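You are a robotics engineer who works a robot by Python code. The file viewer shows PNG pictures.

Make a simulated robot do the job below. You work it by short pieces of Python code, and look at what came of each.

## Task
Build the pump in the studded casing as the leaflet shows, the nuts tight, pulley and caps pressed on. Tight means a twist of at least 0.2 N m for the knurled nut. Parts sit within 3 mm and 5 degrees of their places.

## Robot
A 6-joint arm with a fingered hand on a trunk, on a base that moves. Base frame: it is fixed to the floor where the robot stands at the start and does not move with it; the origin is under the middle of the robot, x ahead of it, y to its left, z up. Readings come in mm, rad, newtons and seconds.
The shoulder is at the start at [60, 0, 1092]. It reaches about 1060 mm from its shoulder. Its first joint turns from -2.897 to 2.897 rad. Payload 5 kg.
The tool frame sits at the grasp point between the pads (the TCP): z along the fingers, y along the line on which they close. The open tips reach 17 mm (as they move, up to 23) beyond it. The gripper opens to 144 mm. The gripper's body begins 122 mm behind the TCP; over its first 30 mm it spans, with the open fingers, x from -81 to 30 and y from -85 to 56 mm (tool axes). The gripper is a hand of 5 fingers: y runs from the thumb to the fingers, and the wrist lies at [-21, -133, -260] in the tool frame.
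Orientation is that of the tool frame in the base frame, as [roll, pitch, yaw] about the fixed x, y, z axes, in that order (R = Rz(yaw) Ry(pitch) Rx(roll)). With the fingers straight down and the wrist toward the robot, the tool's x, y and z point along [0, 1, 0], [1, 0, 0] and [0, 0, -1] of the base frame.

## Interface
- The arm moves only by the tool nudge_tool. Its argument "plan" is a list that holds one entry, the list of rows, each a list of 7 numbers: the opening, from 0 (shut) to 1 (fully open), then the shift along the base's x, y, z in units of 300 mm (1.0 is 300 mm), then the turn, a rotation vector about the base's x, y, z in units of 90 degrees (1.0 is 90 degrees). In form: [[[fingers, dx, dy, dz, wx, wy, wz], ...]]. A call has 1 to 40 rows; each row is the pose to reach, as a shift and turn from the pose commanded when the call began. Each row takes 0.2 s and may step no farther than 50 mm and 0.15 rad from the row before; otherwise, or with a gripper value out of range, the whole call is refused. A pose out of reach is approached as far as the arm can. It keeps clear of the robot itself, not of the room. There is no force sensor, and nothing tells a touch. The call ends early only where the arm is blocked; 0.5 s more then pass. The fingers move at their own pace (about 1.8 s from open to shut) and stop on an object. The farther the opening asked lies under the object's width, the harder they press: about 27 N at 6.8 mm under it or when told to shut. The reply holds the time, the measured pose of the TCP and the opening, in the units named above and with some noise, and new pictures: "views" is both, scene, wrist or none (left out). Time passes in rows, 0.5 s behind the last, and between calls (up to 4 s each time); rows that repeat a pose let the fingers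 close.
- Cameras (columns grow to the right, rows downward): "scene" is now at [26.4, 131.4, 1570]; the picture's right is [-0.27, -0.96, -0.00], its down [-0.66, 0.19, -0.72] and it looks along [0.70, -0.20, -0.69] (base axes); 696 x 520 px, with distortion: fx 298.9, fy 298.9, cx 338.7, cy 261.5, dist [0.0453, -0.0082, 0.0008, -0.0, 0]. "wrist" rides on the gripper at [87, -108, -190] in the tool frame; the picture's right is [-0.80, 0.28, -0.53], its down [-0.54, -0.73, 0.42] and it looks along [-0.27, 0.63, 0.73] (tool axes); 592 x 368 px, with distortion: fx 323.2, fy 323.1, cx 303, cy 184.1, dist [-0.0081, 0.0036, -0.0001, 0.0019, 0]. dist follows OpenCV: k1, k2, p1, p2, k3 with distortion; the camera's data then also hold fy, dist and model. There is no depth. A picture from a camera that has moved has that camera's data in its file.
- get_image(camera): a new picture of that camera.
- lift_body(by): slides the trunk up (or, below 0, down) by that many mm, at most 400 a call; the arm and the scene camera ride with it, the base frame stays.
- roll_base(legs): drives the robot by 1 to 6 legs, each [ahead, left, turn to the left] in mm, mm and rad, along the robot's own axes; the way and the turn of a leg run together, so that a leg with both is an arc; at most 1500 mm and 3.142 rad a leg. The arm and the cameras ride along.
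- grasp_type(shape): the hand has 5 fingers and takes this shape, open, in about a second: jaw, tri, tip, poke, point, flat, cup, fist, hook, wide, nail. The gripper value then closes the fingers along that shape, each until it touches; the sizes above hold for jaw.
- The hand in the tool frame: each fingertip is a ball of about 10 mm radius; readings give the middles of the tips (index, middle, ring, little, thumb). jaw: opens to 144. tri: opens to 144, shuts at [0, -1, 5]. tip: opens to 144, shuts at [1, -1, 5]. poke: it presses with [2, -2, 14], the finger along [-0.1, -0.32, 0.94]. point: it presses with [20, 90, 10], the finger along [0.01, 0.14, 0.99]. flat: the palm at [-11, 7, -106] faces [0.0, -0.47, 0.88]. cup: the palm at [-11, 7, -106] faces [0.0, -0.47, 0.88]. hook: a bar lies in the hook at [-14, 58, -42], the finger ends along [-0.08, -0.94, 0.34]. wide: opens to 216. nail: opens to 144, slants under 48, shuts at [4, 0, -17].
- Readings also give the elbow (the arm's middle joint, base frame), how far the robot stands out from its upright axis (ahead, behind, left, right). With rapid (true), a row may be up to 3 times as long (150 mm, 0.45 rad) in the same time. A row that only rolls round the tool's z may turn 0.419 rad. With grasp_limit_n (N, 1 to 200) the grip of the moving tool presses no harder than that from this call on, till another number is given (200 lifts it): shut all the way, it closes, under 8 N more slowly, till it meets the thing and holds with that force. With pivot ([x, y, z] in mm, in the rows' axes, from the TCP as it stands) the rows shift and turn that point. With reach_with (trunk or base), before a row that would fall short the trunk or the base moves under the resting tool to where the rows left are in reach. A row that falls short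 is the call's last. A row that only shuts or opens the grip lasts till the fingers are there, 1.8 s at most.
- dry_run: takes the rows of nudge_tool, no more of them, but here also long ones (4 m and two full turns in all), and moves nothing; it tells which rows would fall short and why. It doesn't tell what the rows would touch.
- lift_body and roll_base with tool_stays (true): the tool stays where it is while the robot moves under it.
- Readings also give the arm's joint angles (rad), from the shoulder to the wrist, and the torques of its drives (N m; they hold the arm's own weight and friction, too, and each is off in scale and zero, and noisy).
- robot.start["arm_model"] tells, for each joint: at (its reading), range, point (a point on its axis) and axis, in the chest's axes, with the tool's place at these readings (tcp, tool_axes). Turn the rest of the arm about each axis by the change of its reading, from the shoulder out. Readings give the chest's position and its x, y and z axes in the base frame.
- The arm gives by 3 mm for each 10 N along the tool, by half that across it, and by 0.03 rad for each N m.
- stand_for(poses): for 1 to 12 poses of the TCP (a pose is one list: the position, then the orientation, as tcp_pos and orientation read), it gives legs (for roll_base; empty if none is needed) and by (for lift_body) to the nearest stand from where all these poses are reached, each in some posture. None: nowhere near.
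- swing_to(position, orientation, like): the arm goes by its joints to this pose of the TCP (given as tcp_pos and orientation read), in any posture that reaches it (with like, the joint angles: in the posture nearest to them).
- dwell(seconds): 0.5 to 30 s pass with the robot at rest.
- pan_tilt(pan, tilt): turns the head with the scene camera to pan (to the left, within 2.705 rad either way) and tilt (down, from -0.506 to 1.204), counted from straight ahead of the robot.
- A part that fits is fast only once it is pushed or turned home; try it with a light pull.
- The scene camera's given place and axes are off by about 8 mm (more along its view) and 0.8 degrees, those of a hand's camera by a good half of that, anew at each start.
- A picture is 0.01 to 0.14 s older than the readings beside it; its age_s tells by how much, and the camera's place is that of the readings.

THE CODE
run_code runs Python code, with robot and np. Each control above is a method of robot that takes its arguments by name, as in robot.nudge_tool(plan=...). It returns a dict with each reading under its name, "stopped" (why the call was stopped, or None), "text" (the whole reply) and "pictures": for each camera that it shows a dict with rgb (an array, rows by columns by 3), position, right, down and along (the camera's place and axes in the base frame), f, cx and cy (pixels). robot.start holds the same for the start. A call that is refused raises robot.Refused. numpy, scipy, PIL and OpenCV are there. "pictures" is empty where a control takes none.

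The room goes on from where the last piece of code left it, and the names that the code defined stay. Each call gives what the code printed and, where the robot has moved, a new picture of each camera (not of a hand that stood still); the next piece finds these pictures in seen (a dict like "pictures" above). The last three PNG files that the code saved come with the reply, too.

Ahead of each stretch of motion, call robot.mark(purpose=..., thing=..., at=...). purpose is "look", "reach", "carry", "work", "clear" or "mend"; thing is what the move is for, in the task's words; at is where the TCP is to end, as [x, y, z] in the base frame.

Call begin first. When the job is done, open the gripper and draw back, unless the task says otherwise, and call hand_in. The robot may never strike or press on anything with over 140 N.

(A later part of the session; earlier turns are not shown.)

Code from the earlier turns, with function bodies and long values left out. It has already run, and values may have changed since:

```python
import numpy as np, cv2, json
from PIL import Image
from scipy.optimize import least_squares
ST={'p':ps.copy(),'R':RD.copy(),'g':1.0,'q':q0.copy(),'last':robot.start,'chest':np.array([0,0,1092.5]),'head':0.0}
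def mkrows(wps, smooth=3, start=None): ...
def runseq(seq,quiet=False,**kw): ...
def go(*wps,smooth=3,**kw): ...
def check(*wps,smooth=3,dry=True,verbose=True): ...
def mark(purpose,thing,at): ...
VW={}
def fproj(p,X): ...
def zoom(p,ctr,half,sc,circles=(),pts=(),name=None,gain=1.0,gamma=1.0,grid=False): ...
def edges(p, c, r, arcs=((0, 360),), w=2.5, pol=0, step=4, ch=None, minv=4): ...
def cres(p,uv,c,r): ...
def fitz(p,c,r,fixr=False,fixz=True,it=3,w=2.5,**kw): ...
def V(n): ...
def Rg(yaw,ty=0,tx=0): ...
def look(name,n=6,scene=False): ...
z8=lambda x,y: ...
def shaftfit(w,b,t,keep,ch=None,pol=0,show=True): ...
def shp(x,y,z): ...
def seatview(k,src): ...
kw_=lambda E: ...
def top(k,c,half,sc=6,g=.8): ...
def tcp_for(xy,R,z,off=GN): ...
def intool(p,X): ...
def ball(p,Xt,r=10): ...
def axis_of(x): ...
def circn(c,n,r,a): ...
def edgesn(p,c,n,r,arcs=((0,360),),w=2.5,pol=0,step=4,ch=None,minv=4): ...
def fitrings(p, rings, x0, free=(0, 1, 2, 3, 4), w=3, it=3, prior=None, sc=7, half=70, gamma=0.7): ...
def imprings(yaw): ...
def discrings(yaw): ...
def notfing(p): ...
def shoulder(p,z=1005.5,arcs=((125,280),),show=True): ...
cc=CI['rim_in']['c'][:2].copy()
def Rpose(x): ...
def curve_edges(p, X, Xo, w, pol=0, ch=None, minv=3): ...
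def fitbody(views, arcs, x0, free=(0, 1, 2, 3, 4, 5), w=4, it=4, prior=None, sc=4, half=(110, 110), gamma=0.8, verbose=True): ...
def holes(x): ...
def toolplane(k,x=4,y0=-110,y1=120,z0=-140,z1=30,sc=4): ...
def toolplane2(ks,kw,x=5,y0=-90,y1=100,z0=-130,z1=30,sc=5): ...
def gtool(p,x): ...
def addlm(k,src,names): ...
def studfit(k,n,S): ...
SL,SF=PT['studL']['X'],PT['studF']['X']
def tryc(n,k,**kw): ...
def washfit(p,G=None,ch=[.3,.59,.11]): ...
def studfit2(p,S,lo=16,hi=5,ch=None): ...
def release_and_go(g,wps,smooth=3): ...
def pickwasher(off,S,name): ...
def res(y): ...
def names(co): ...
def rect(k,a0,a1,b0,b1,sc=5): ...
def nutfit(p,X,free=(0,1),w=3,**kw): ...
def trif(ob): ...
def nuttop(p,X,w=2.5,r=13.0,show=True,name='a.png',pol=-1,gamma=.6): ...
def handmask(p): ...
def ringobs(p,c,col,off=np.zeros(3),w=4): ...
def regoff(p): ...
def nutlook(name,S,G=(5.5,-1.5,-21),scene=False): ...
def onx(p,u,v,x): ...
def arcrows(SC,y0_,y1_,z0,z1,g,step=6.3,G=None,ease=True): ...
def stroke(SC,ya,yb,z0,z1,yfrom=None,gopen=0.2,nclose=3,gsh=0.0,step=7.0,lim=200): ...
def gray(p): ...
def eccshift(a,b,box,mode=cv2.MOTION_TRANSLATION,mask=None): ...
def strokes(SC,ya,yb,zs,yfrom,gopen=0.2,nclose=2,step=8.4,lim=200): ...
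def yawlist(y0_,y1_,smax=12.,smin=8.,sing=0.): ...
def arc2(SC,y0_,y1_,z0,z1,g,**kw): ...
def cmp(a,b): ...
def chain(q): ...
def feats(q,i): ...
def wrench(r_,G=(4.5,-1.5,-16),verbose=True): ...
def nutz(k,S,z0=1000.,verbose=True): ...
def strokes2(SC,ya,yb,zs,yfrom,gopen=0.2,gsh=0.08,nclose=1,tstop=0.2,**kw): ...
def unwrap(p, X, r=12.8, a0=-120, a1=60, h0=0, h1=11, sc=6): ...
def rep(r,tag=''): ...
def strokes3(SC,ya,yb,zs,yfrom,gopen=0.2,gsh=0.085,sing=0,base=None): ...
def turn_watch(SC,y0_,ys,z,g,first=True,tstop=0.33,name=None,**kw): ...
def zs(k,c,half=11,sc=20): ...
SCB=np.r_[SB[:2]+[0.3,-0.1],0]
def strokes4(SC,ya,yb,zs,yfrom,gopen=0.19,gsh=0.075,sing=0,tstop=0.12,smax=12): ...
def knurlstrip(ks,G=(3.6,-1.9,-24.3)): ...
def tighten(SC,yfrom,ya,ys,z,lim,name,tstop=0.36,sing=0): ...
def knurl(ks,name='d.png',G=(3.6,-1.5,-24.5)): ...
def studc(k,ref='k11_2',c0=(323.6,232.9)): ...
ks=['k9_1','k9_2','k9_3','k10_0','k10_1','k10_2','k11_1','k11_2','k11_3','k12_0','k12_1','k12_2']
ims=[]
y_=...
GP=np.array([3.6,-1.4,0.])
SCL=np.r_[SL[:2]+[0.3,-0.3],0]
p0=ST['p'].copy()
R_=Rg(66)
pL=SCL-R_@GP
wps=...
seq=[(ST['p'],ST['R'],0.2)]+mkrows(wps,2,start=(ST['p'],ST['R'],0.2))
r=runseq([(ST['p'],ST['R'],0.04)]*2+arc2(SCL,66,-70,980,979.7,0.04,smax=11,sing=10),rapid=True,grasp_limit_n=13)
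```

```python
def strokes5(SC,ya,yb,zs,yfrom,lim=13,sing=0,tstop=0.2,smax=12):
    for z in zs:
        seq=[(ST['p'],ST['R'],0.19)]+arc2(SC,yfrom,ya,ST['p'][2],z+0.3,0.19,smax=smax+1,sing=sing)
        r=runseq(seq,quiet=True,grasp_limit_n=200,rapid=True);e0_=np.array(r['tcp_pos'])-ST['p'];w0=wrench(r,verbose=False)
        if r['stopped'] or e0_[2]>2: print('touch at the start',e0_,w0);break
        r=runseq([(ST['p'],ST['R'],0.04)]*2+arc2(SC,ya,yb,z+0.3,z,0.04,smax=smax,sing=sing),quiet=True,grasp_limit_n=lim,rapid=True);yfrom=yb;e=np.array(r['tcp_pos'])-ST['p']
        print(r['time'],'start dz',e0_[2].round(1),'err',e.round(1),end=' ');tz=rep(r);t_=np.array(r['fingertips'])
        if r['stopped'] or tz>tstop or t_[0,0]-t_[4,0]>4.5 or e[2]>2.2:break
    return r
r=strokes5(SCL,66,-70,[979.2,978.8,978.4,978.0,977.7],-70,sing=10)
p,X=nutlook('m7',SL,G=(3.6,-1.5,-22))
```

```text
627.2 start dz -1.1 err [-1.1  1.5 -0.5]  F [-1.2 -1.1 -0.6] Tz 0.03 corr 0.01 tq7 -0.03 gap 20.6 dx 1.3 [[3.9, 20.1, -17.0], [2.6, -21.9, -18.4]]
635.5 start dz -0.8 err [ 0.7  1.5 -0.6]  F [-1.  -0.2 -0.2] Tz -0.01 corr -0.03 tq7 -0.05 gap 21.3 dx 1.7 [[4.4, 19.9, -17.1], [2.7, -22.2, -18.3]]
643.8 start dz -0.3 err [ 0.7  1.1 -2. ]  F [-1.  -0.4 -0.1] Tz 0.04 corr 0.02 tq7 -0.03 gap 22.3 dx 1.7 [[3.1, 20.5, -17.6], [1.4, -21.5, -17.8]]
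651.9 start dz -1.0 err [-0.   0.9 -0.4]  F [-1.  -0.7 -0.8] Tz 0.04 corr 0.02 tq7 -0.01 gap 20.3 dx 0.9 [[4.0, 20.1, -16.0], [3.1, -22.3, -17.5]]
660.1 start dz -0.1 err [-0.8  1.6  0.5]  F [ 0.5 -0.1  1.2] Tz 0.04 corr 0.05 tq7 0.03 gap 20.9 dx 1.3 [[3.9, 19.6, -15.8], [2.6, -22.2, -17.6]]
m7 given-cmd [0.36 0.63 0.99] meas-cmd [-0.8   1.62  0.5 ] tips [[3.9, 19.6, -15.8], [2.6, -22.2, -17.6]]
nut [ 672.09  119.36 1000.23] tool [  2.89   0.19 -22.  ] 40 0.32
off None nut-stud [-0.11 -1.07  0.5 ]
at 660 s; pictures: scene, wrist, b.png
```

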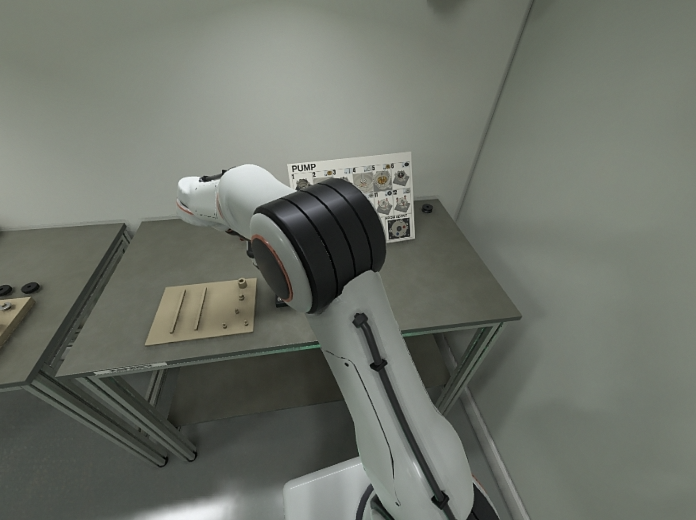

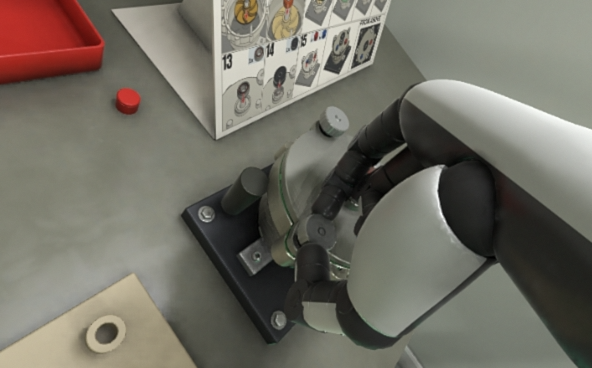

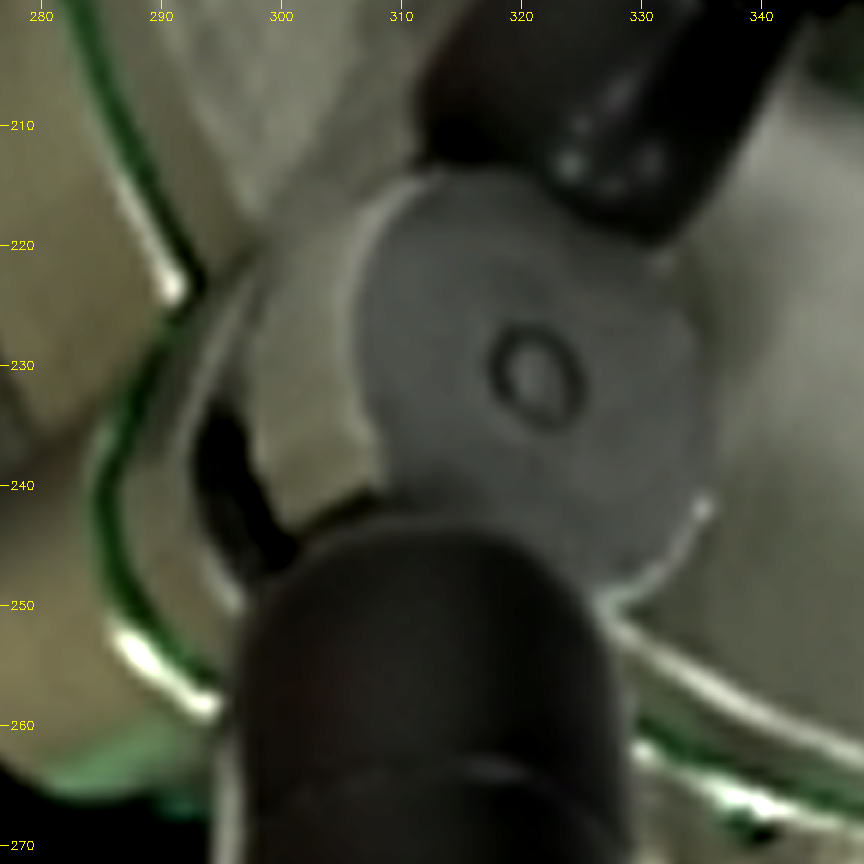

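```python
r=strokes5(SCL,39,-70,[976.3,975.7,975.2,974.8,974.7],-70,lim=15,sing=10,tstop=0.14)
p,X=nutlook('m8',SL,G=(3.6,-1.5,-24))
```

```text
667.8 start dz -1.7 err [-0.1  2.6 -1.2]  F [ 0.7  2.2 -1.5] Tz -0.05 corr -0.04 tq7 0.06 gap 20.7 dx 0.9 [[4.1, 19.7, -16.6], [3.2, -23.0, -17.8]]
676.0 start dz -0.8 err [-0.2  0.8 -1.2]  F [ 1.5 -0.4  0. ] Tz 0.01 corr 0.04 tq7 0.07 gap 19.7 dx 0.5 [[3.6, 19.1, -16.4], [3.1, -22.3, -17.4]]
683.3 start dz -0.7 err [-0.4  1.6 -0.8]  F [ 0.2 -0.2  0.3] Tz 0.01 corr 0.02 tq7 0.01 gap 20.8 dx 1.0 [[4.1, 19.7, -16.5], [3.1, -21.4, -17.4]]
690.6 start dz 0.3 err [-0.3  0.9 -0.4]  F [0.9 1.5 1.8] Tz -0.01 corr 0.01 tq7 0.04 gap 15.6 dx 2.4 [[5.5, 16.5, -17.4], [3.1, -17.5, -17.3]]
698.2 start dz -0.6 err [-0.2  1.9  0.7]  F [-2.9  0.6 -0.9] Tz 0.16 corr 0.11 tq7 0.04 gap 20.2 dx 2.4 [[3.9, 20.1, -16.6], [1.5, -21.6, -17.6]]
m8 given-cmd [ 0.78  1.14 -1.57] meas-cmd [-0.2   1.92  0.7 ] tips [[3.9, 20.1, -16.6], [1.5, -21.6, -17.6]]
nut [672.34 119.57 998.55] tool [  2.77   0.24 -24.  ] 36 0.27
off None nut-stud [ 0.14 -0.85 -1.18]
at 698 s; pictures: scene, wrist, b.png
```

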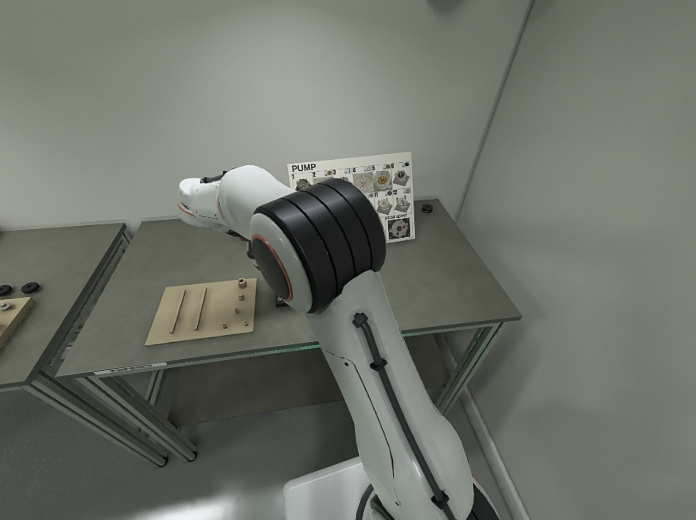

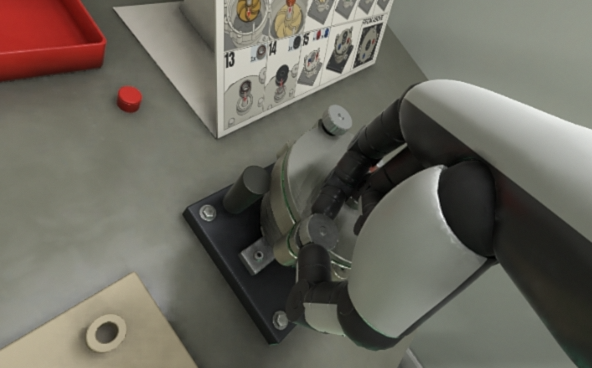

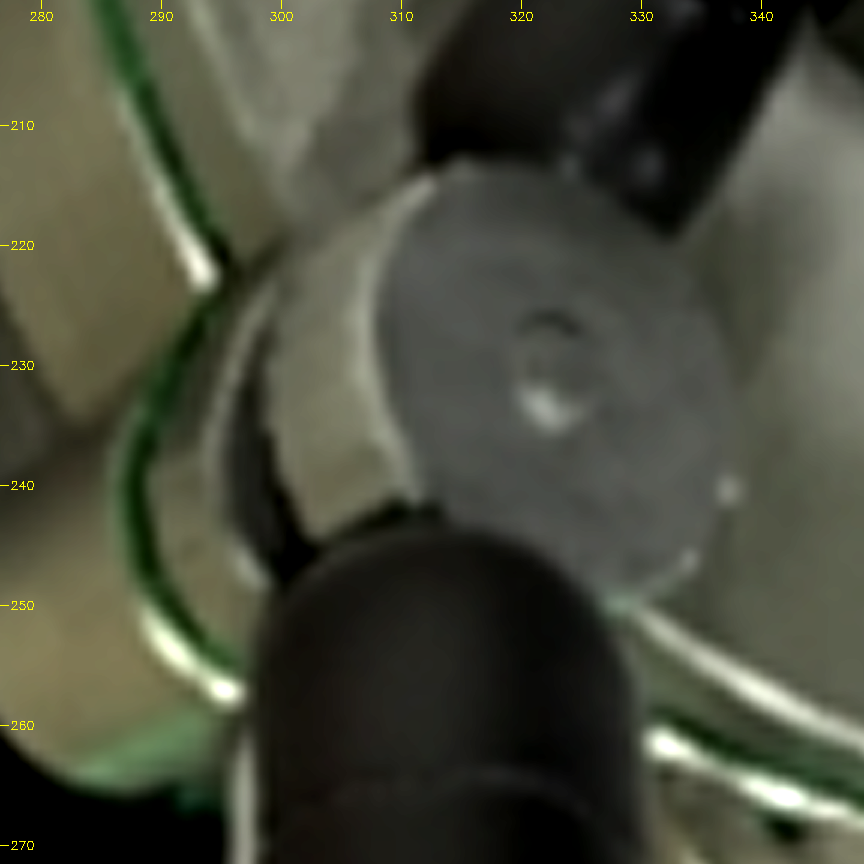

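```python
GP=np.array([3.6,-1.0,0.]);SCL=np.r_[SL[:2]+[0.3,-0.6],0]
def turn_watch(SC,y0_,ys,z,g,first=True,tstop=0.33,name=None,**kw):
    y_=y0_
    for i,y1_ in enumerate(ys):
        seq=([(ST['p'],ST['R'],g)] if first and i==0 else [])+arc2(SC,y_,y1_,z,z,g,**kw)
        r=runseq(seq,quiet=True,rapid=True);y_=y1_;e=np.array(r['tcp_pos'])-ST['p'];print('err',e.round(1),end=' ');t_=rep(r,y_);wv=wrench(r,verbose=False)
        if name: look(name+'_%d'%i)
        if r['stopped'] or e[2]>2.2 or t_>tstop or np.linalg.norm(wv[:2])>12: break
    return y_,r
y_,r=tighten(SCL,-70,39,[5,-30,-60,-70],974.8,25,'m9',tstop=0.4,sing=10)
```

```text
[-0.9 -0.8 -0.6] open F [-0.3  0.2 -0.3] Tz -0.04 corr -0.04 tq7 -0.03 gap 27.6 dx 0.2 [[3.4, 24.5, -15.5], [3.2, -24.9, -17.6]]
[-0.6  0.4 -0.7] shut F [ 1.   1.  -2.5] Tz -0.05 corr -0.03 tq7 0.06 gap 21.4 dx 1.5 [[4.4, 19.2, -17.0], [2.9, -21.9, -17.6]]
m9 given-cmd [ 0.48 -0.39 -0.81] meas-cmd [-0.65  0.44 -0.7 ] tips [[4.4, 19.2, -17.0], [2.9, -21.9, -17.6]]
err [-0.5  0.6 -0.4] 5 F [ 2.4  1.5 -0.6] Tz -0.08 corr -0.03 tq7 0.06 gap 20.7 dx 3.6 [[4.4, 19.2, -17.0], [0.8, -21.3, -19.0]]
m9_0 given-cmd [-0.12 -0.2  -0.88] meas-cmd [-0.52  0.57 -0.4 ] tips [[4.4, 19.2, -17.0], [0.8, -21.3, -19.0]]
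err [-1.3  1.4 -1. ] -30 F [ 0.5 -0.1 -1.9] Tz 0.18 corr 0.19 tq7 0.19 gap 20.1 dx 3.6 [[4.4, 19.2, -17.0], [0.8, -21.3, -19.0]]
m9_1 given-cmd [-0.27  1.14  1.25] meas-cmd [-1.27  1.39 -1.  ] tips [[4.4, 19.2, -17.0], [0.8, -21.3, -19.0]]
err [-1.1  1.5 -0.3] -60 F [-0.6 -0.2 -1. ] Tz 0.23 corr 0.22 tq7 0.16 gap 20.2 dx 2.4 [[4.4, 19.2, -17.0], [2.0, -21.4, -18.7]]
m9_2 given-cmd [-0.89  0.78 -0.12] meas-cmd [-1.09  1.54 -0.3 ] tips [[4.4, 19.2, -17.0], [2.0, -21.4, -18.7]]
err [-0.6  1.4  0.5] -70 F [-0.6 -1.  -1. ] Tz 0.29 corr 0.28 tq7 0.2 gap 20.2 dx 0.9 [[3.5, 19.1, -16.1], [2.6, -21.4, -19.2]]
m9_3 given-cmd [ 0.43  0.85 -0.6 ] meas-cmd [-0.57  1.44  0.5 ] tips [[3.5, 19.1, -16.1], [2.6, -21.4, -19.2]]
at 708 s; pictures: scene, wrist, m9.png
```

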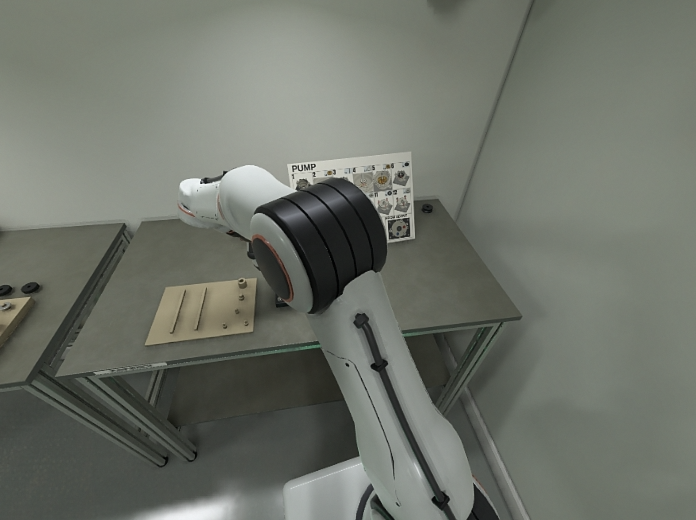

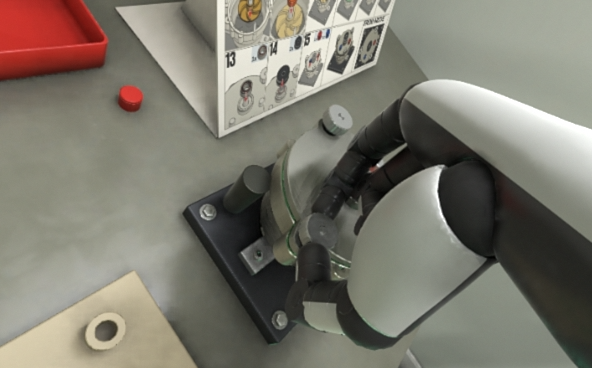

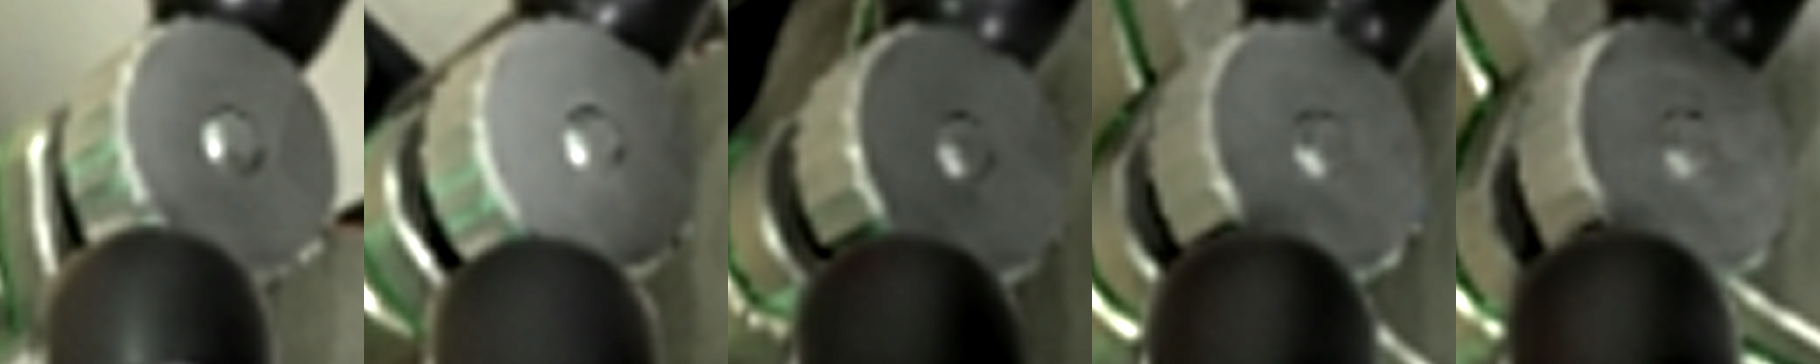

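```python
y_,r=tighten(SCL,-70,30,[-10,-30,-50,-60,-70],974.8,26,'m10',tstop=0.42,sing=10)
```

```text
[-0.6  0.2 -0.9] open F [ 0.4  0.6 -0.2] Tz 0.04 corr 0.05 tq7 0.08 gap 27.7 dx 2.4 [[4.6, 24.4, -16.0], [2.2, -24.8, -18.0]]
[0.1 0.1 0.1] shut F [ 2.  -0.6 -3.5] Tz -0.01 corr 0.03 tq7 0.12 gap 21.0 dx 0.4 [[4.5, 19.9, -16.6], [4.1, -21.4, -18.0]]
m10 given-cmd [ 0.69 -0.47 -0.68] meas-cmd [0.13 0.09 0.1 ] tips [[4.5, 19.9, -16.6], [4.1, -21.4, -18.0]]
err [-0.6  2.5 -1.3] -10 F [-3.8 -3.7 -3.9] Tz 0.33 corr 0.26 tq7 0.1 gap 19.6 dx 6.8 [[5.2, 19.1, -17.1], [-1.6, -21.1, -17.9]]
m10_0 given-cmd [-0.47  1.33 -0.72] meas-cmd [-0.57  2.49 -1.3 ] tips [[5.2, 19.1, -17.1], [-1.6, -21.1, -17.9]]
err [-2.7 -3.4 -1.2] -30 F [7.5 3.  1.8] Tz -0.09 corr 0.05 tq7 0.28 gap 19.5 dx 1.9 [[4.5, 18.8, -16.4], [2.6, -21.0, -17.2]]
m10_1 given-cmd [-3.42 -2.28 -0.54] meas-cmd [-2.67 -3.41 -1.2 ] tips [[4.5, 18.8, -16.4], [2.6, -21.0, -17.2]]
err [-3.1 -2.3 -0.5] -50 F [10.9  1.3  2.7] Tz 0.05 corr 0.24 tq7 0.47 gap 18.8 dx 4.7 [[4.5, 18.8, -16.4], [-0.2, -21.2, -18.0]]
m10_2 given-cmd [-3.   -0.82 -1.64] meas-cmd [-3.09 -2.35 -0.5 ] tips [[4.5, 18.8, -16.4], [-0.2, -21.2, -18.0]]
err [-5.2 -2.6 -0.9] -60 F [19.   3.3  3.7] Tz -0.38 corr -0.04 tq7 0.5 gap 18.2 dx 3.9 [[4.0, 18.2, -17.2], [0.1, -19.6, -18.9]]
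m10_3 given-cmd [-5.55 -1.94  0.16] meas-cmd [-5.19 -2.56 -0.9 ] tips [[4.0, 18.2, -17.2], [0.1, -19.6, -18.9]]
at 717 s; pictures: scene, wrist, m10.png
```

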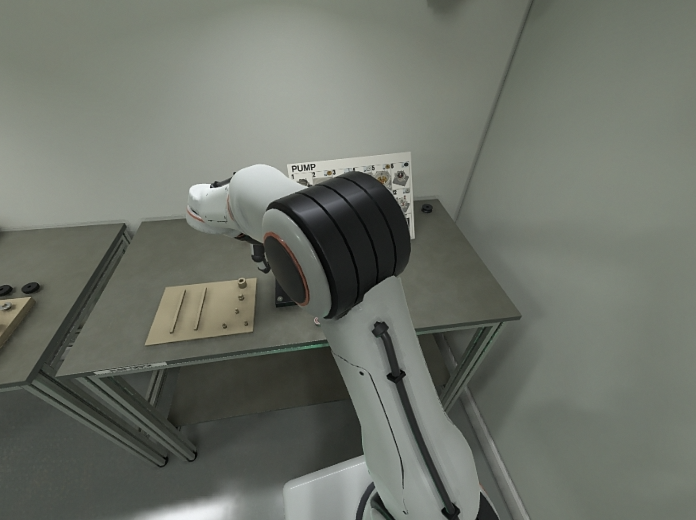

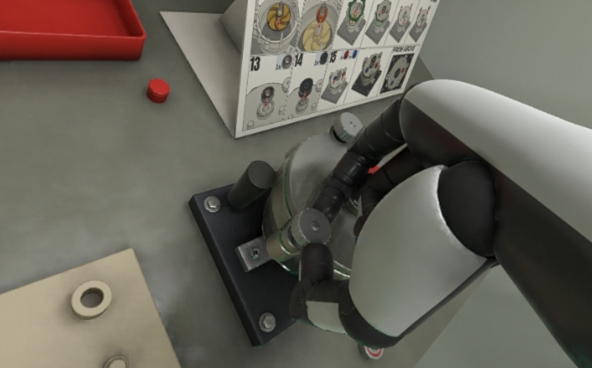

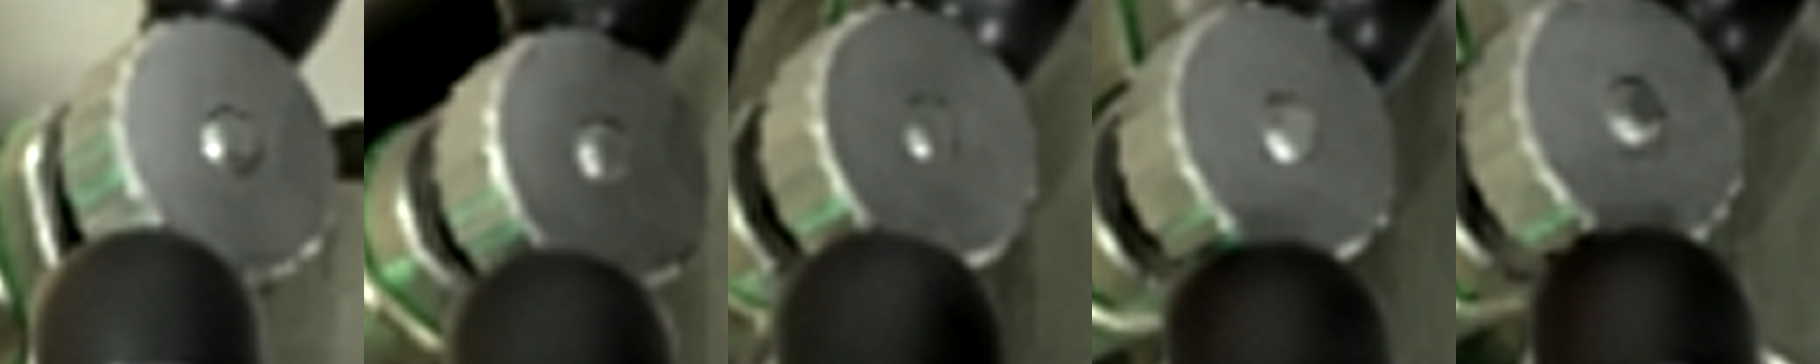

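```python
GP=np.array([3.6,-1.1,0.]);SCF=np.r_[SF[:2]+[0.5,-0.4],0]
p0=ST['p'].copy();R_=Rg(11);pL=SCF-R_@GP
wps=[(p0+[0,0,24],None,None,12),(np.r_[p0[:2]+[-6,2],1026],Rg(-52),None,20),([612,85,1030],Rg(-20),None,35),(np.r_[pL[:2],1016],R_,0.2,30),(np.r_[pL[:2],995],R_,0.2,12),(np.r_[pL[:2],974.8],R_,0.19,7)]
Q=check(*wps,dry=False)
mark('clear','knurled nut',[p0[0],p0[1],1026])
seq=[(ST['p'],ST['R'],0.21)]+mkrows(wps,2,start=(ST['p'],ST['R'],0.21))
r=runseq(seq[:4],grasp_limit_n=200)
mark('reach','knurled nut',[pL[0],pL[1],975])
r=runseq(seq[4:]);rep(r,'open')
mark('work','knurled nut',[SCF[0],SCF[1],975])
r=runseq([(ST['p'],ST['R'],0.04)]*2,quiet=True,grasp_limit_n=25);e=np.array(r['tcp_pos'])-ST['p'];print(e.round(1),end=' ');rep(r,'shut');look('n30')
if e[2]<2: y_,r=turn_watch(SCF,11,[-15,-35,-55,-65,-75,-85],974.8,0.04,first=False,tstop=0.42,name='n30',smax=11)
ks=[k for k in VW if k=='n30' or k.startswith('n30_')]
ims=[np.clip((zoom(V('w:'+k),(316,236),26,5).astype(float)-25)*2.0,0,255).astype(np.uint8) for k in ks]
Image.fromarray(np.hstack(ims)).save('n30.png')
```

```text
rows 21 maxerr 0.0 qend [ 0.08  0.11  0.    2.08  0.37  0.43 -0.78] min|q6| 0.43 maxdq [0.07 0.07 0.   0.08 0.26 0.11 0.38]
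t 719.3 stop None tcp [ 667.8  120.8 1005.3] err [-0.59  3.14 -0.3 ] rerr [ 0.19  0.19 -0.14] gap 30.9 q [-0.4   0.4   0.    1.6  -1.09  1.34  1.34] tq [  0.15 -23.6   -0.03 -12.76  -2.46  -0.75   0.03]
t 723.1 stop None tcp [620.4  10.1 973.4] err [-0.48  0.47 -1.4 ] rerr [ 0.02 -0.09 -0.04] gap 26.9 q [ 0.09  0.1   0.    2.08  0.38  0.42 -0.79] tq [ -0.29 -19.08   0.23 -13.36   0.52  -2.23   0.07]
open F [0.5 0.9 0.2] Tz 0.02 corr 0.02 tq7 0.07 gap 26.9 dx -0.3 [[2.3, 24.7, -14.9], [2.6, -25.0, -17.3]]
[-2.   0.5 -2. ] shut F [-0.   2.9 -2.3] Tz -0.02 corr -0.02 tq7 0.09 gap 20.9 dx 0.1 [[3.2, 19.0, -16.9], [3.1, -20.7, -18.8]]
n30 given-cmd [-1.24 -0.09 -3.09] meas-cmd [-1.98  0.47 -2.  ] tips [[3.2, 19.0, -16.9], [3.1, -20.7, -18.8]]
err [-2.5 -1.2  0.5] -15 F [4.6 5.2 0.5] Tz -0.10 corr -0.02 tq7 0.21 gap 15.2 dx 6.3 [[5.8, 16.4, -18.0], [-0.5, -18.2, -18.2]]
n30_0 given-cmd [-1.93 -1.66  0.19] meas-cmd [-2.55 -1.19  0.5 ] tips [[5.8, 16.4, -18.0], [-0.5, -18.2, -18.2]]
err [-1.6  0.8  0.4] -35 F [ 0.8 -0.2 -2.2] Tz 0.10 corr 0.11 tq7 0.14 gap 14.6 dx 7.2 [[5.8, 16.4, -18.0], [-1.4, -17.4, -19.1]]
n30_1 given-cmd [-1.57 -0.52  0.22] meas-cmd [-1.55  0.83  0.4 ] tips [[5.8, 16.4, -18.0], [-1.4, -17.4, -19.1]]
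err [-0.7  0.7 -0.3] -55 F [ 0.  -0.8 -2.9] Tz 0.22 corr 0.22 tq7 0.2 gap 14.5 dx 8.3 [[5.8, 16.4, -18.0], [-2.5, -18.0, -18.9]]
n30_2 given-cmd [ 0.38  0.14 -0.96] meas-cmd [-0.7   0.71 -0.3 ] tips [[5.8, 16.4, -18.0], [-2.5, -18.0, -18.9]]
err [-4.2 -2.7  0. ] -65 F [9.8 1.1 1.7] Tz -0.08 corr 0.09 tq7 0.34 gap 14.7 dx 6.0 [[5.8, 16.4, -18.0], [-0.2, -17.8, -19.4]]
n30_3 given-cmd [-3.37 -1.25 -0.35] meas-cmd [-4.22 -2.73  0.  ] tips [[5.8, 16.4, -18.0], [-0.2, -17.8, -19.4]]
err [-4.1 -0.8 -0.5] -75 F [14.2 -0.3  4.2] Tz -0.10 corr 0.16 tq7 0.44 gap 14.3 dx 5.5 [[5.8, 16.4, -18.0], [0.3, -17.3, -19.1]]
n30_4 given-cmd [-4.6  -1.36 -0.22] meas-cmd [-4.12 -0.76 -0.5 ] tips [[5.8, 16.4, -18.0], [0.3, -17.3, -19.1]]
at 729 s; pictures: scene, wrist, n30.png
```

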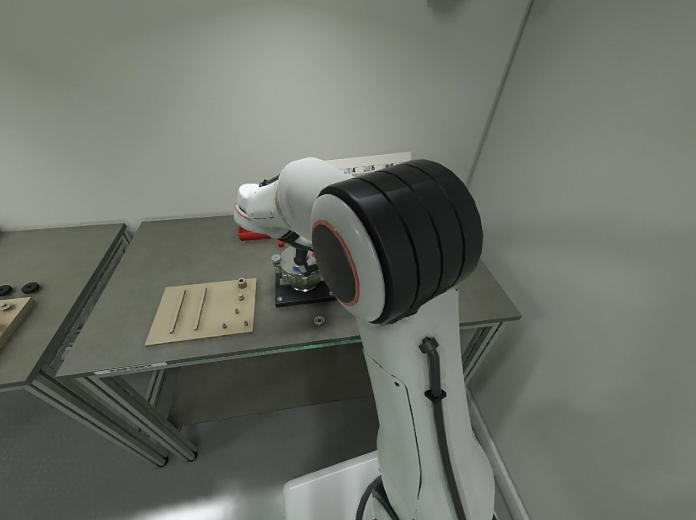

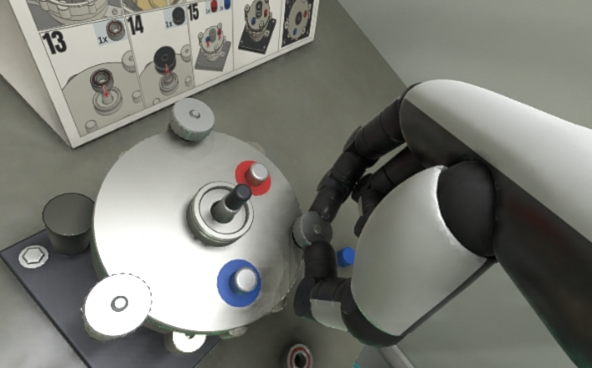

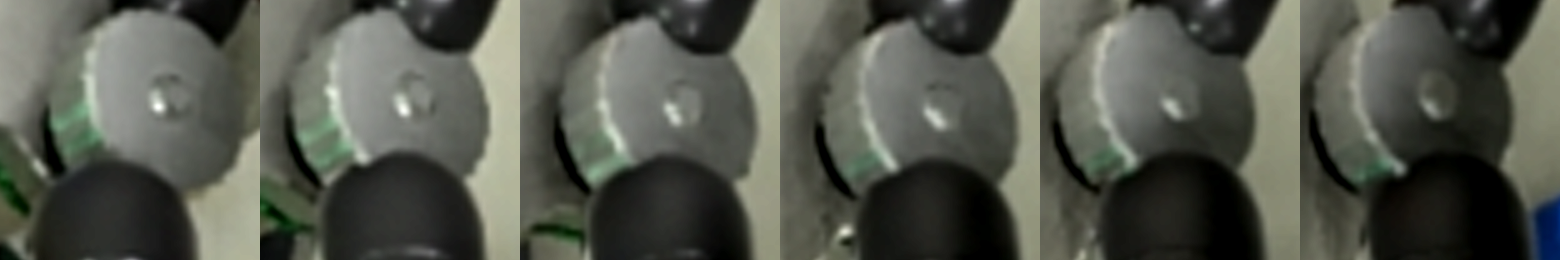

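```python
def nutc(k):
    w_=V('w:'+k);o=regoff(w_);o=np.zeros(3) if o is None else o
    return w_,np.r_[SF[:2],998.6]+o
ks=['n30','n30_0','n30_1','n30_2','n30_3','n30_4'];ims=[];ims2=[]
for k in ks:
    w_,X=nutc(k);c_=fproj(w_,X);sc=11;M_=np.array([[sc,0,300-c_[0]*sc],[0,sc,230-c_[1]*sc]],float)
    im=cv2.warpAffine(w_['rgb'],M_,(480,460),flags=cv2.INTER_CUBIC).astype(float);im=np.ascontiguousarray(np.clip((im-30)*2.2,0,255).astype(np.uint8));cv2.putText(im,k,(360,30),0,.8,(255,0,0),2);cv2.drawMarker(im,(300,230),(255,0,0),0,9);ims.append(im)
    # unwrap in the world frame
    A,Hh_=np.meshgrid(np.radians(np.arange(-60,130,1/6)),np.arange(0,10,0.1));P_=X+np.stack([12.8*np.cos(A),12.8*np.sin(A),-Hh_],-1)
    uv=fproj(w_,P_.reshape(-1,3)).reshape(A.shape+(2,)).astype(np.float32);u_=cv2.remap(w_['rgb'],uv[...,0],uv[...,1],cv2.INTER_CUBIC).astype(float);ims2.append(np.clip((u_-35)*2.5,0,255).astype(np.uint8))
Image.fromarray(np.vstack([np.hstack(ims[:3]),np.hstack(ims[3:])])).save('e.png');Image.fromarray(np.vstack(ims2)).save('f.png')
```

```text
at 729 s; pictures: e.png, f.png
```

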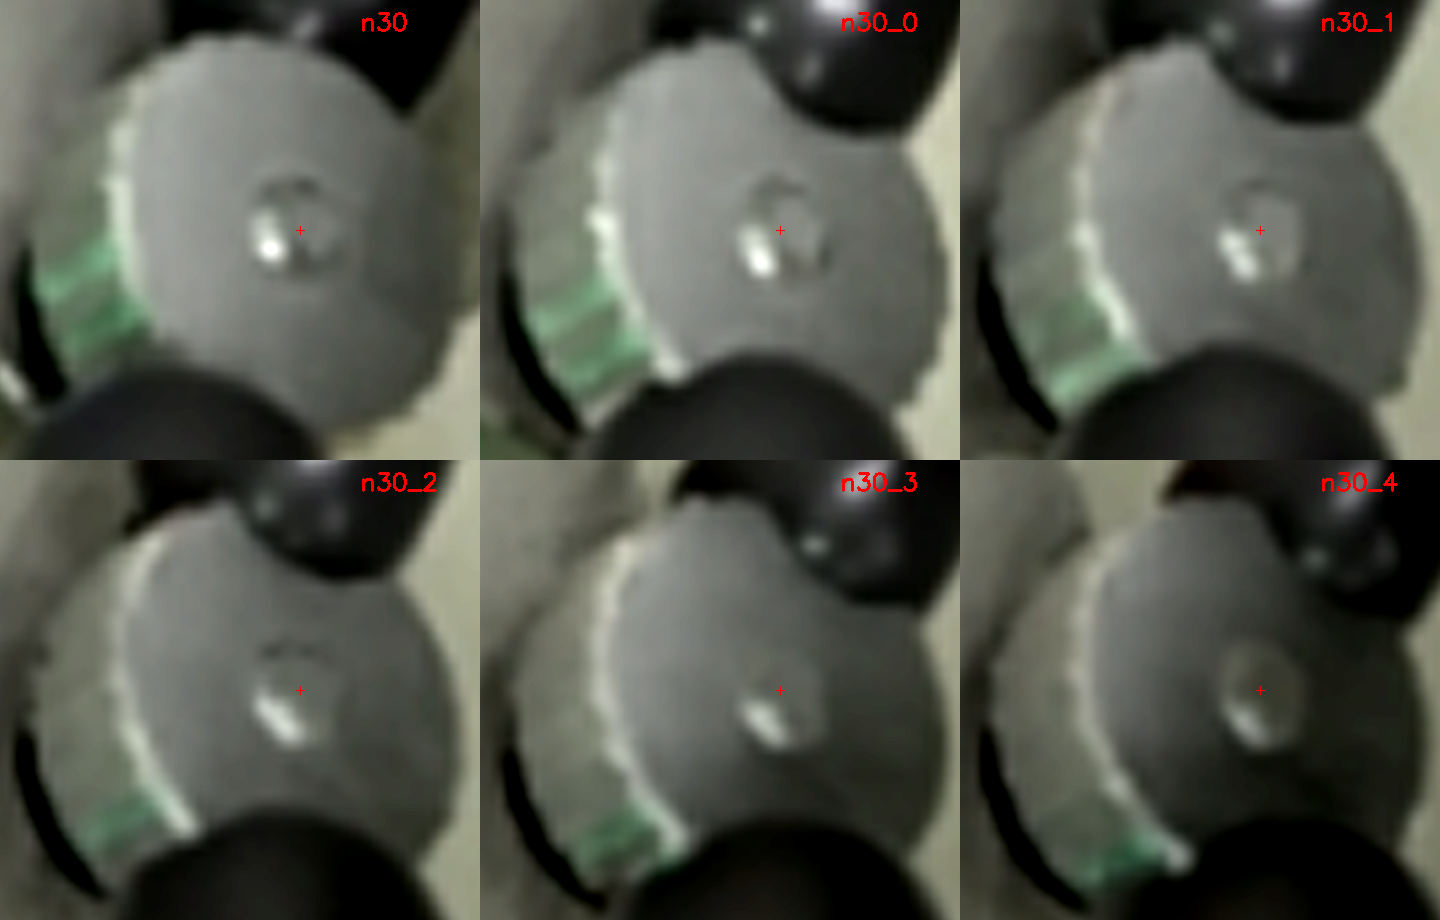

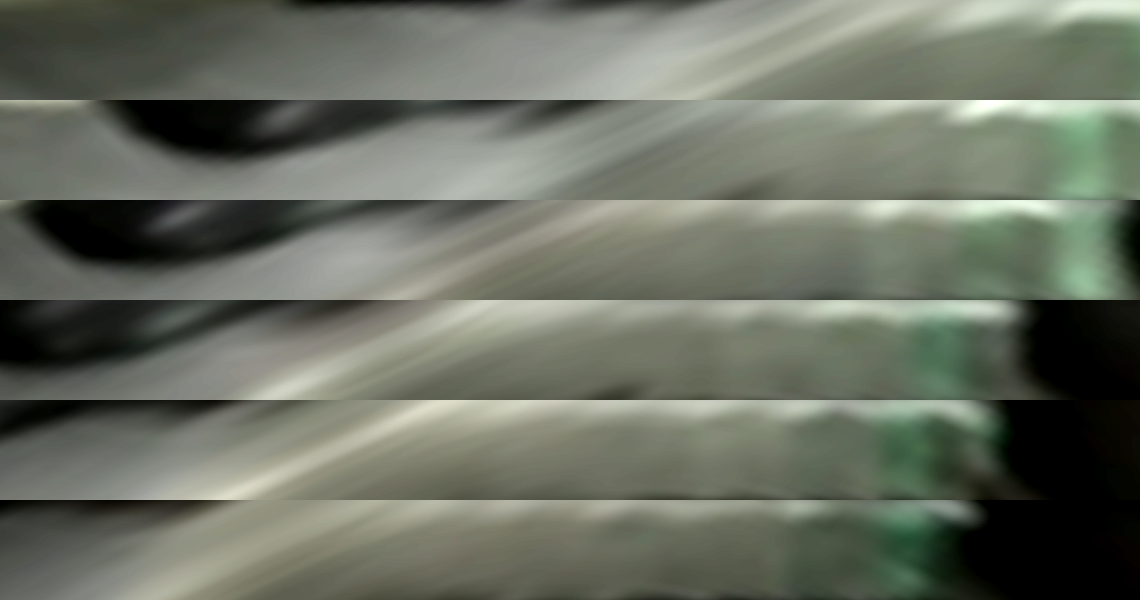

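```python
BE=np.array([523.8,37.5,872.]);ims=[]
ks=['w:k3','w:k5','w:t1','w:n5','w:n7','w:n13']
for k in ks:
    w_=V(k);ims.append(zoom(w_,BE,28,10,circles=[(BE,14),(BE,6),(np.r_[BE[:2],862.3],14)],gamma=.8))
Image.fromarray(np.vstack([np.hstack(ims[:3]),np.hstack(ims[3:])])).save('a.png')
ob=[]
for k in ks:
    w_=V(k);c_,r_0,uv,md=fitz(w_,BE,11.2,pol=-1,ch=[1,-.5,-.5],w=3,minv=2);print(k,c_,round(r_0,2),len(uv),round(md,2));ob.append((w_,*fproj(w_,c_)))
cT=BE;print(trif(ob))
```

```text
w:k3 [523.08  38.66 872.  ] 11.37 90 0.13
w:k5 [522.37  39.11 872.  ] 11.31 90 0.14
w:t1 [522.37  39.16 872.  ] 11.49 90 0.13
w:n5 [523.16  38.29 872.  ] 11.17 66 0.06
w:n7 [523.57  38.04 872.  ] 11.18 66 0.03
w:n13 [523.56  37.61 872.  ] 11.46 90 0.12
(array([523.32,  38.25, 873.18]), [[-0.13, -0.31], [0.12, 0.5], [-0.04, 0.54], [0.45, -0.21], [-0.15, 0.08], [0.73, 0.76]])
at 729 s; pictures: a.png
```

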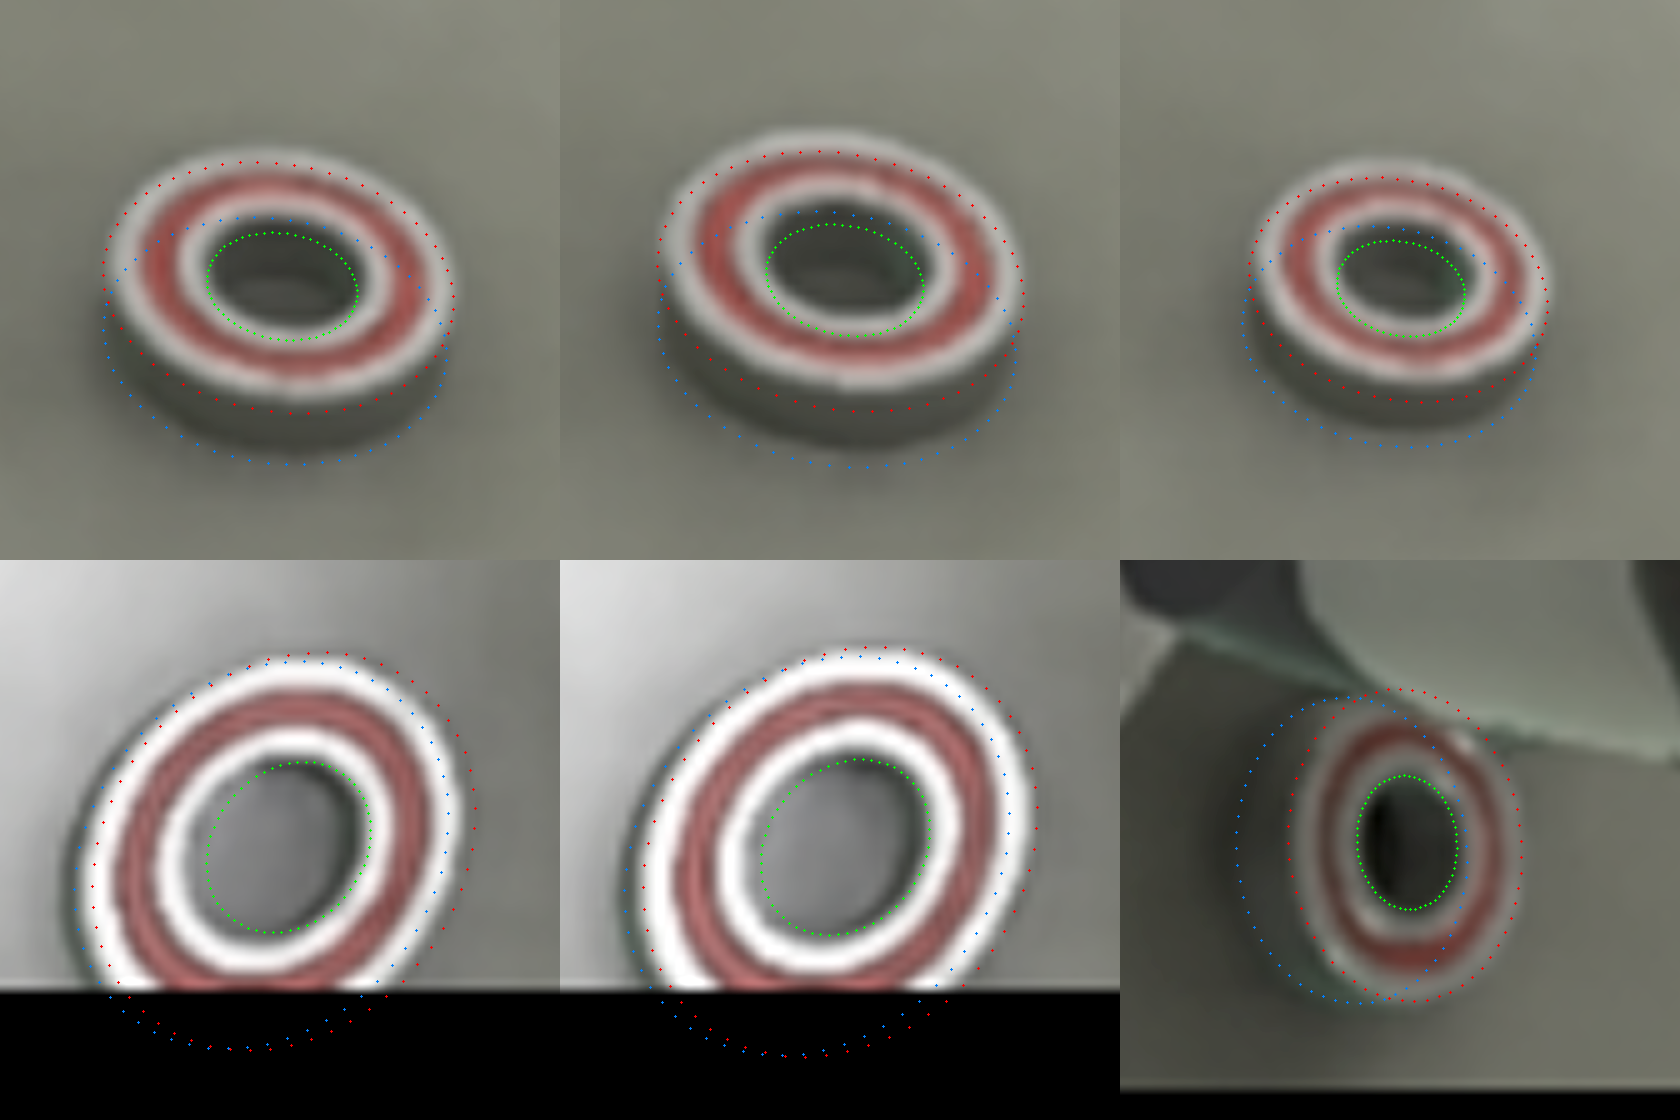

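```python
BE=np.array([523.4,38.2,873.]);RN=Rg(-70);ph=tcp_for(BE,RN,880,np.array([3.8,-1.3,0]));print(ph)
p0=ST['p'].copy()
wps=[(p0+[0,0,24],None,None,12),(np.r_[p0[:2]+[-8,0],1018],None,0.24,20),([545,25,1012],RN,0.27,36),(np.r_[ph[:2],960],RN,0.27,36),(ph,RN,0.27,28)]
Q=check(*wps)
mark('clear','knurled nut',[p0[0],p0[1],1018])
seq=[(ST['p'],ST['R'],0.22)]+mkrows(wps,2,start=(ST['p'],ST['R'],0.22))
r=runseq(seq[:4],grasp_limit_n=200)
mark('reach','bearing',[ph[0],ph[1],856])
r=runseq(seq[4:])
p=look('b1',scene=True)
def bearfit(p,X,show=True,name='a.png',w=3):
    X=np.array(X,float)
    for i in range(3):
        E1=edges(p,X,11.3,w=w if i==0 else 1.5,pol=-1,ch=[1,-.5,-.5],minv=1.2);E1=E1[notfing(p)(E1)]
        E2=edges(p,X,8.6,w=w if i==0 else 1.5,pol=1,ch=[1,-.5,-.5],minv=1.2);E2=E2[notfing(p)(E2)]
        f=lambda y:np.r_[cres(p,E1,np.r_[y,X[2]],11.3),cres(p,E2,np.r_[y,X[2]],8.6)]
        s_=least_squares(f,X[:2],loss='cauchy',f_scale=.25);X=np.r_[s_.x,X[2]]
    print('bearing',X,'tool',intool(p,X),len(E1),len(E2),round(np.median(abs(s_.fun)),2))
    if show: zoom(p,X,42,10,circles=[(X,14),(X-[0,0,10.7],14),(X,6.3)],pts=list(E1[::2])+list(E2[::2]),gamma=.7,name=name)
    return X
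X=bearfit(p,BE)
```

```text
[520.27  35.08 880.  ]
rows 13 maxerr 0.0 qend [-0.37  0.25  0.    2.18 -1.14  1.09  1.9 ] min|q6| 1.09 maxdq [0.03 0.06 0.   0.1  0.01 0.06 0.08]
every row is in reach
fingertips at the last pose, as now bent (base frame): [[531.0, 23.0, 897.0], [507.0, 34.0, 964.0], [484.0, 29.0, 973.0], [468.0, 24.0, 980.0], [513.0, 51.0, 899.0]]
t 731.5 stop None tcp [ 614.3   11.4 1003.1] err [ 0.38  0.44 -0.5 ] rerr [-0.07 -0.08  0.18] gap 33.3 q [-0.26  0.28  0.    1.78 -1.11  1.4   1.48] tq [  0.31 -20.3    0.18 -12.32  -2.45  -0.36  -0.02]
t 733.8 stop None tcp [519.8  35.8 879.1] err [-0.47  0.72 -0.9 ] rerr [-0.12  0.08  0.05] gap 38.1 q [-0.37  0.25  0.    2.18 -1.14  1.09  1.9 ] tq [  0.26 -18.21   0.17  -9.68  -1.82   0.83  -0.02]
b1 given-cmd [-2.05  0.45 -0.31] meas-cmd [-0.47  0.72 -0.9 ] tips [[2.9, 30.1, -15.6], [1.8, -30.4, -17.9]]
bearing [523.77  37.43 873.  ] tool [ 4.72 -0.31  6.49] 77 90 0.13
at 734 s; pictures: scene, wrist, a.png
```

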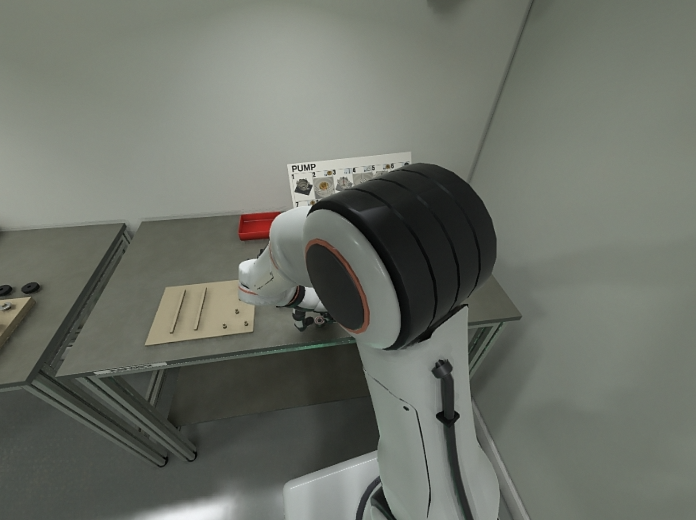

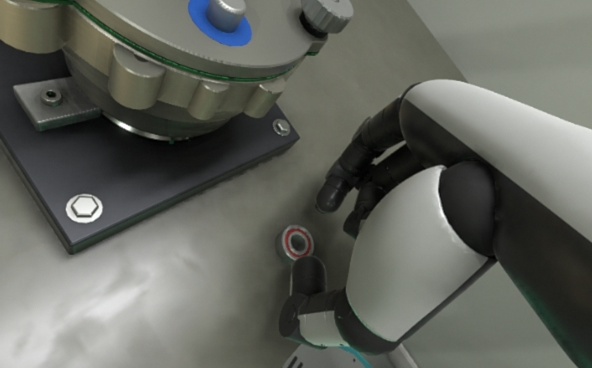

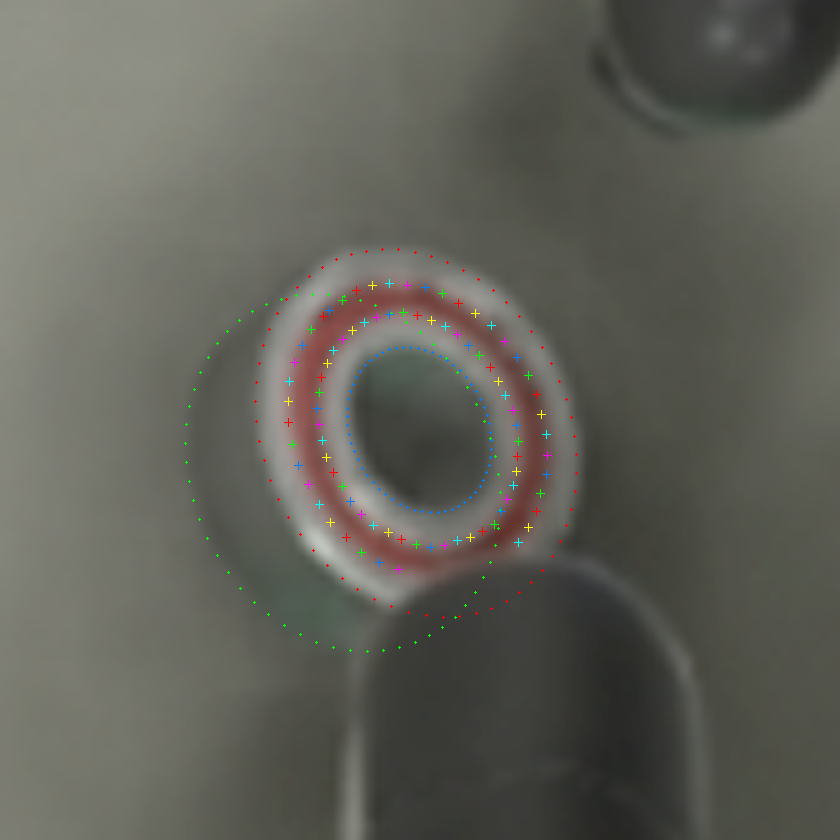

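```python
pg=np.r_[ph[:2]+RN[:2,:2]@np.array([0.9,0.7]),855.4]
r=go((pg+[0,0,5],None,None,11),(pg,None,0.26,3),smooth=1);rep(r)
r=runseq([(pg,ST['R'],0.0)]*5,grasp_limit_n=10); print(r['fingertips'])
mark('carry','bearing',[cc[0],cc[1],987])
r=go((pg+[0,0,6],None,None,3),(pg+[0,0,22],None,None,8),smooth=1); print(r['fingertips'])
p=look('b2');X=bearfit(p,p['tp']+p['tR']@np.array([4,-1.5,-17.5]))
```

```text
t 734.9 stop None tcp [519.4  36.6 855.2] err [-1.96  1.87 -0.2 ] rerr [-0.12  0.08  0.05] gap 38.0 q [-0.37  0.3   0.    2.19 -1.16  1.05  1.97] tq [ -0.3  -18.34   0.26  -8.91  -1.77   1.06   0.04]
 F [-0.3 -1.1 -2.8] Tz 0.03 corr 0.02 tq7 0.04 gap 38.0 dx 0.0 [[3.3, 28.4, -16.8], [3.3, -29.9, -18.3]]
t 737.1 stop None tcp [519.3  36.6 855.5] err [-2.06  1.87  0.1 ] rerr [-0.09 -0.03  0.05] gap 21.8 q [-0.37  0.3   0.    2.19 -1.16  1.04  1.97] tq [  0.31 -18.42   0.1   -9.41  -1.73   0.88  -0.02]
[[3.7, 19.1, -16.0], [-12.2, -3.5, -82.7], [-35.7, -6.5, -93.3], [-51.7, -8.3, -100.4], [2.9, -23.7, -18.0]]
t 738.3 stop None tcp [520.4  36.6 876.9] err [-0.96  1.87 -0.5 ] rerr [-0.09 -0.03  0.05] gap 21.4 q [-0.37  0.25  0.    2.18 -1.15  1.09  1.9 ] tq [ -0.06 -17.77   0.29  -9.98  -1.88   0.92   0.  ]
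[[3.7, 19.1, -16.0], [-11.4, -2.7, -84.3], [-35.0, -5.8, -93.6], [-51.7, -8.3, -100.4], [2.9, -23.7, -18.0]]
b2 given-cmd [-0.89  1.61  1.07] meas-cmd [-0.96  1.87 -0.5 ] tips [[3.7, 19.1, -16.0], [2.9, -23.7, -18.0]]
bearing [524.29  39.77 895.  ] tool [  4.69  -2.21 -17.5 ] 49 53 0.36
at 738 s; pictures: scene, wrist, a.png
```

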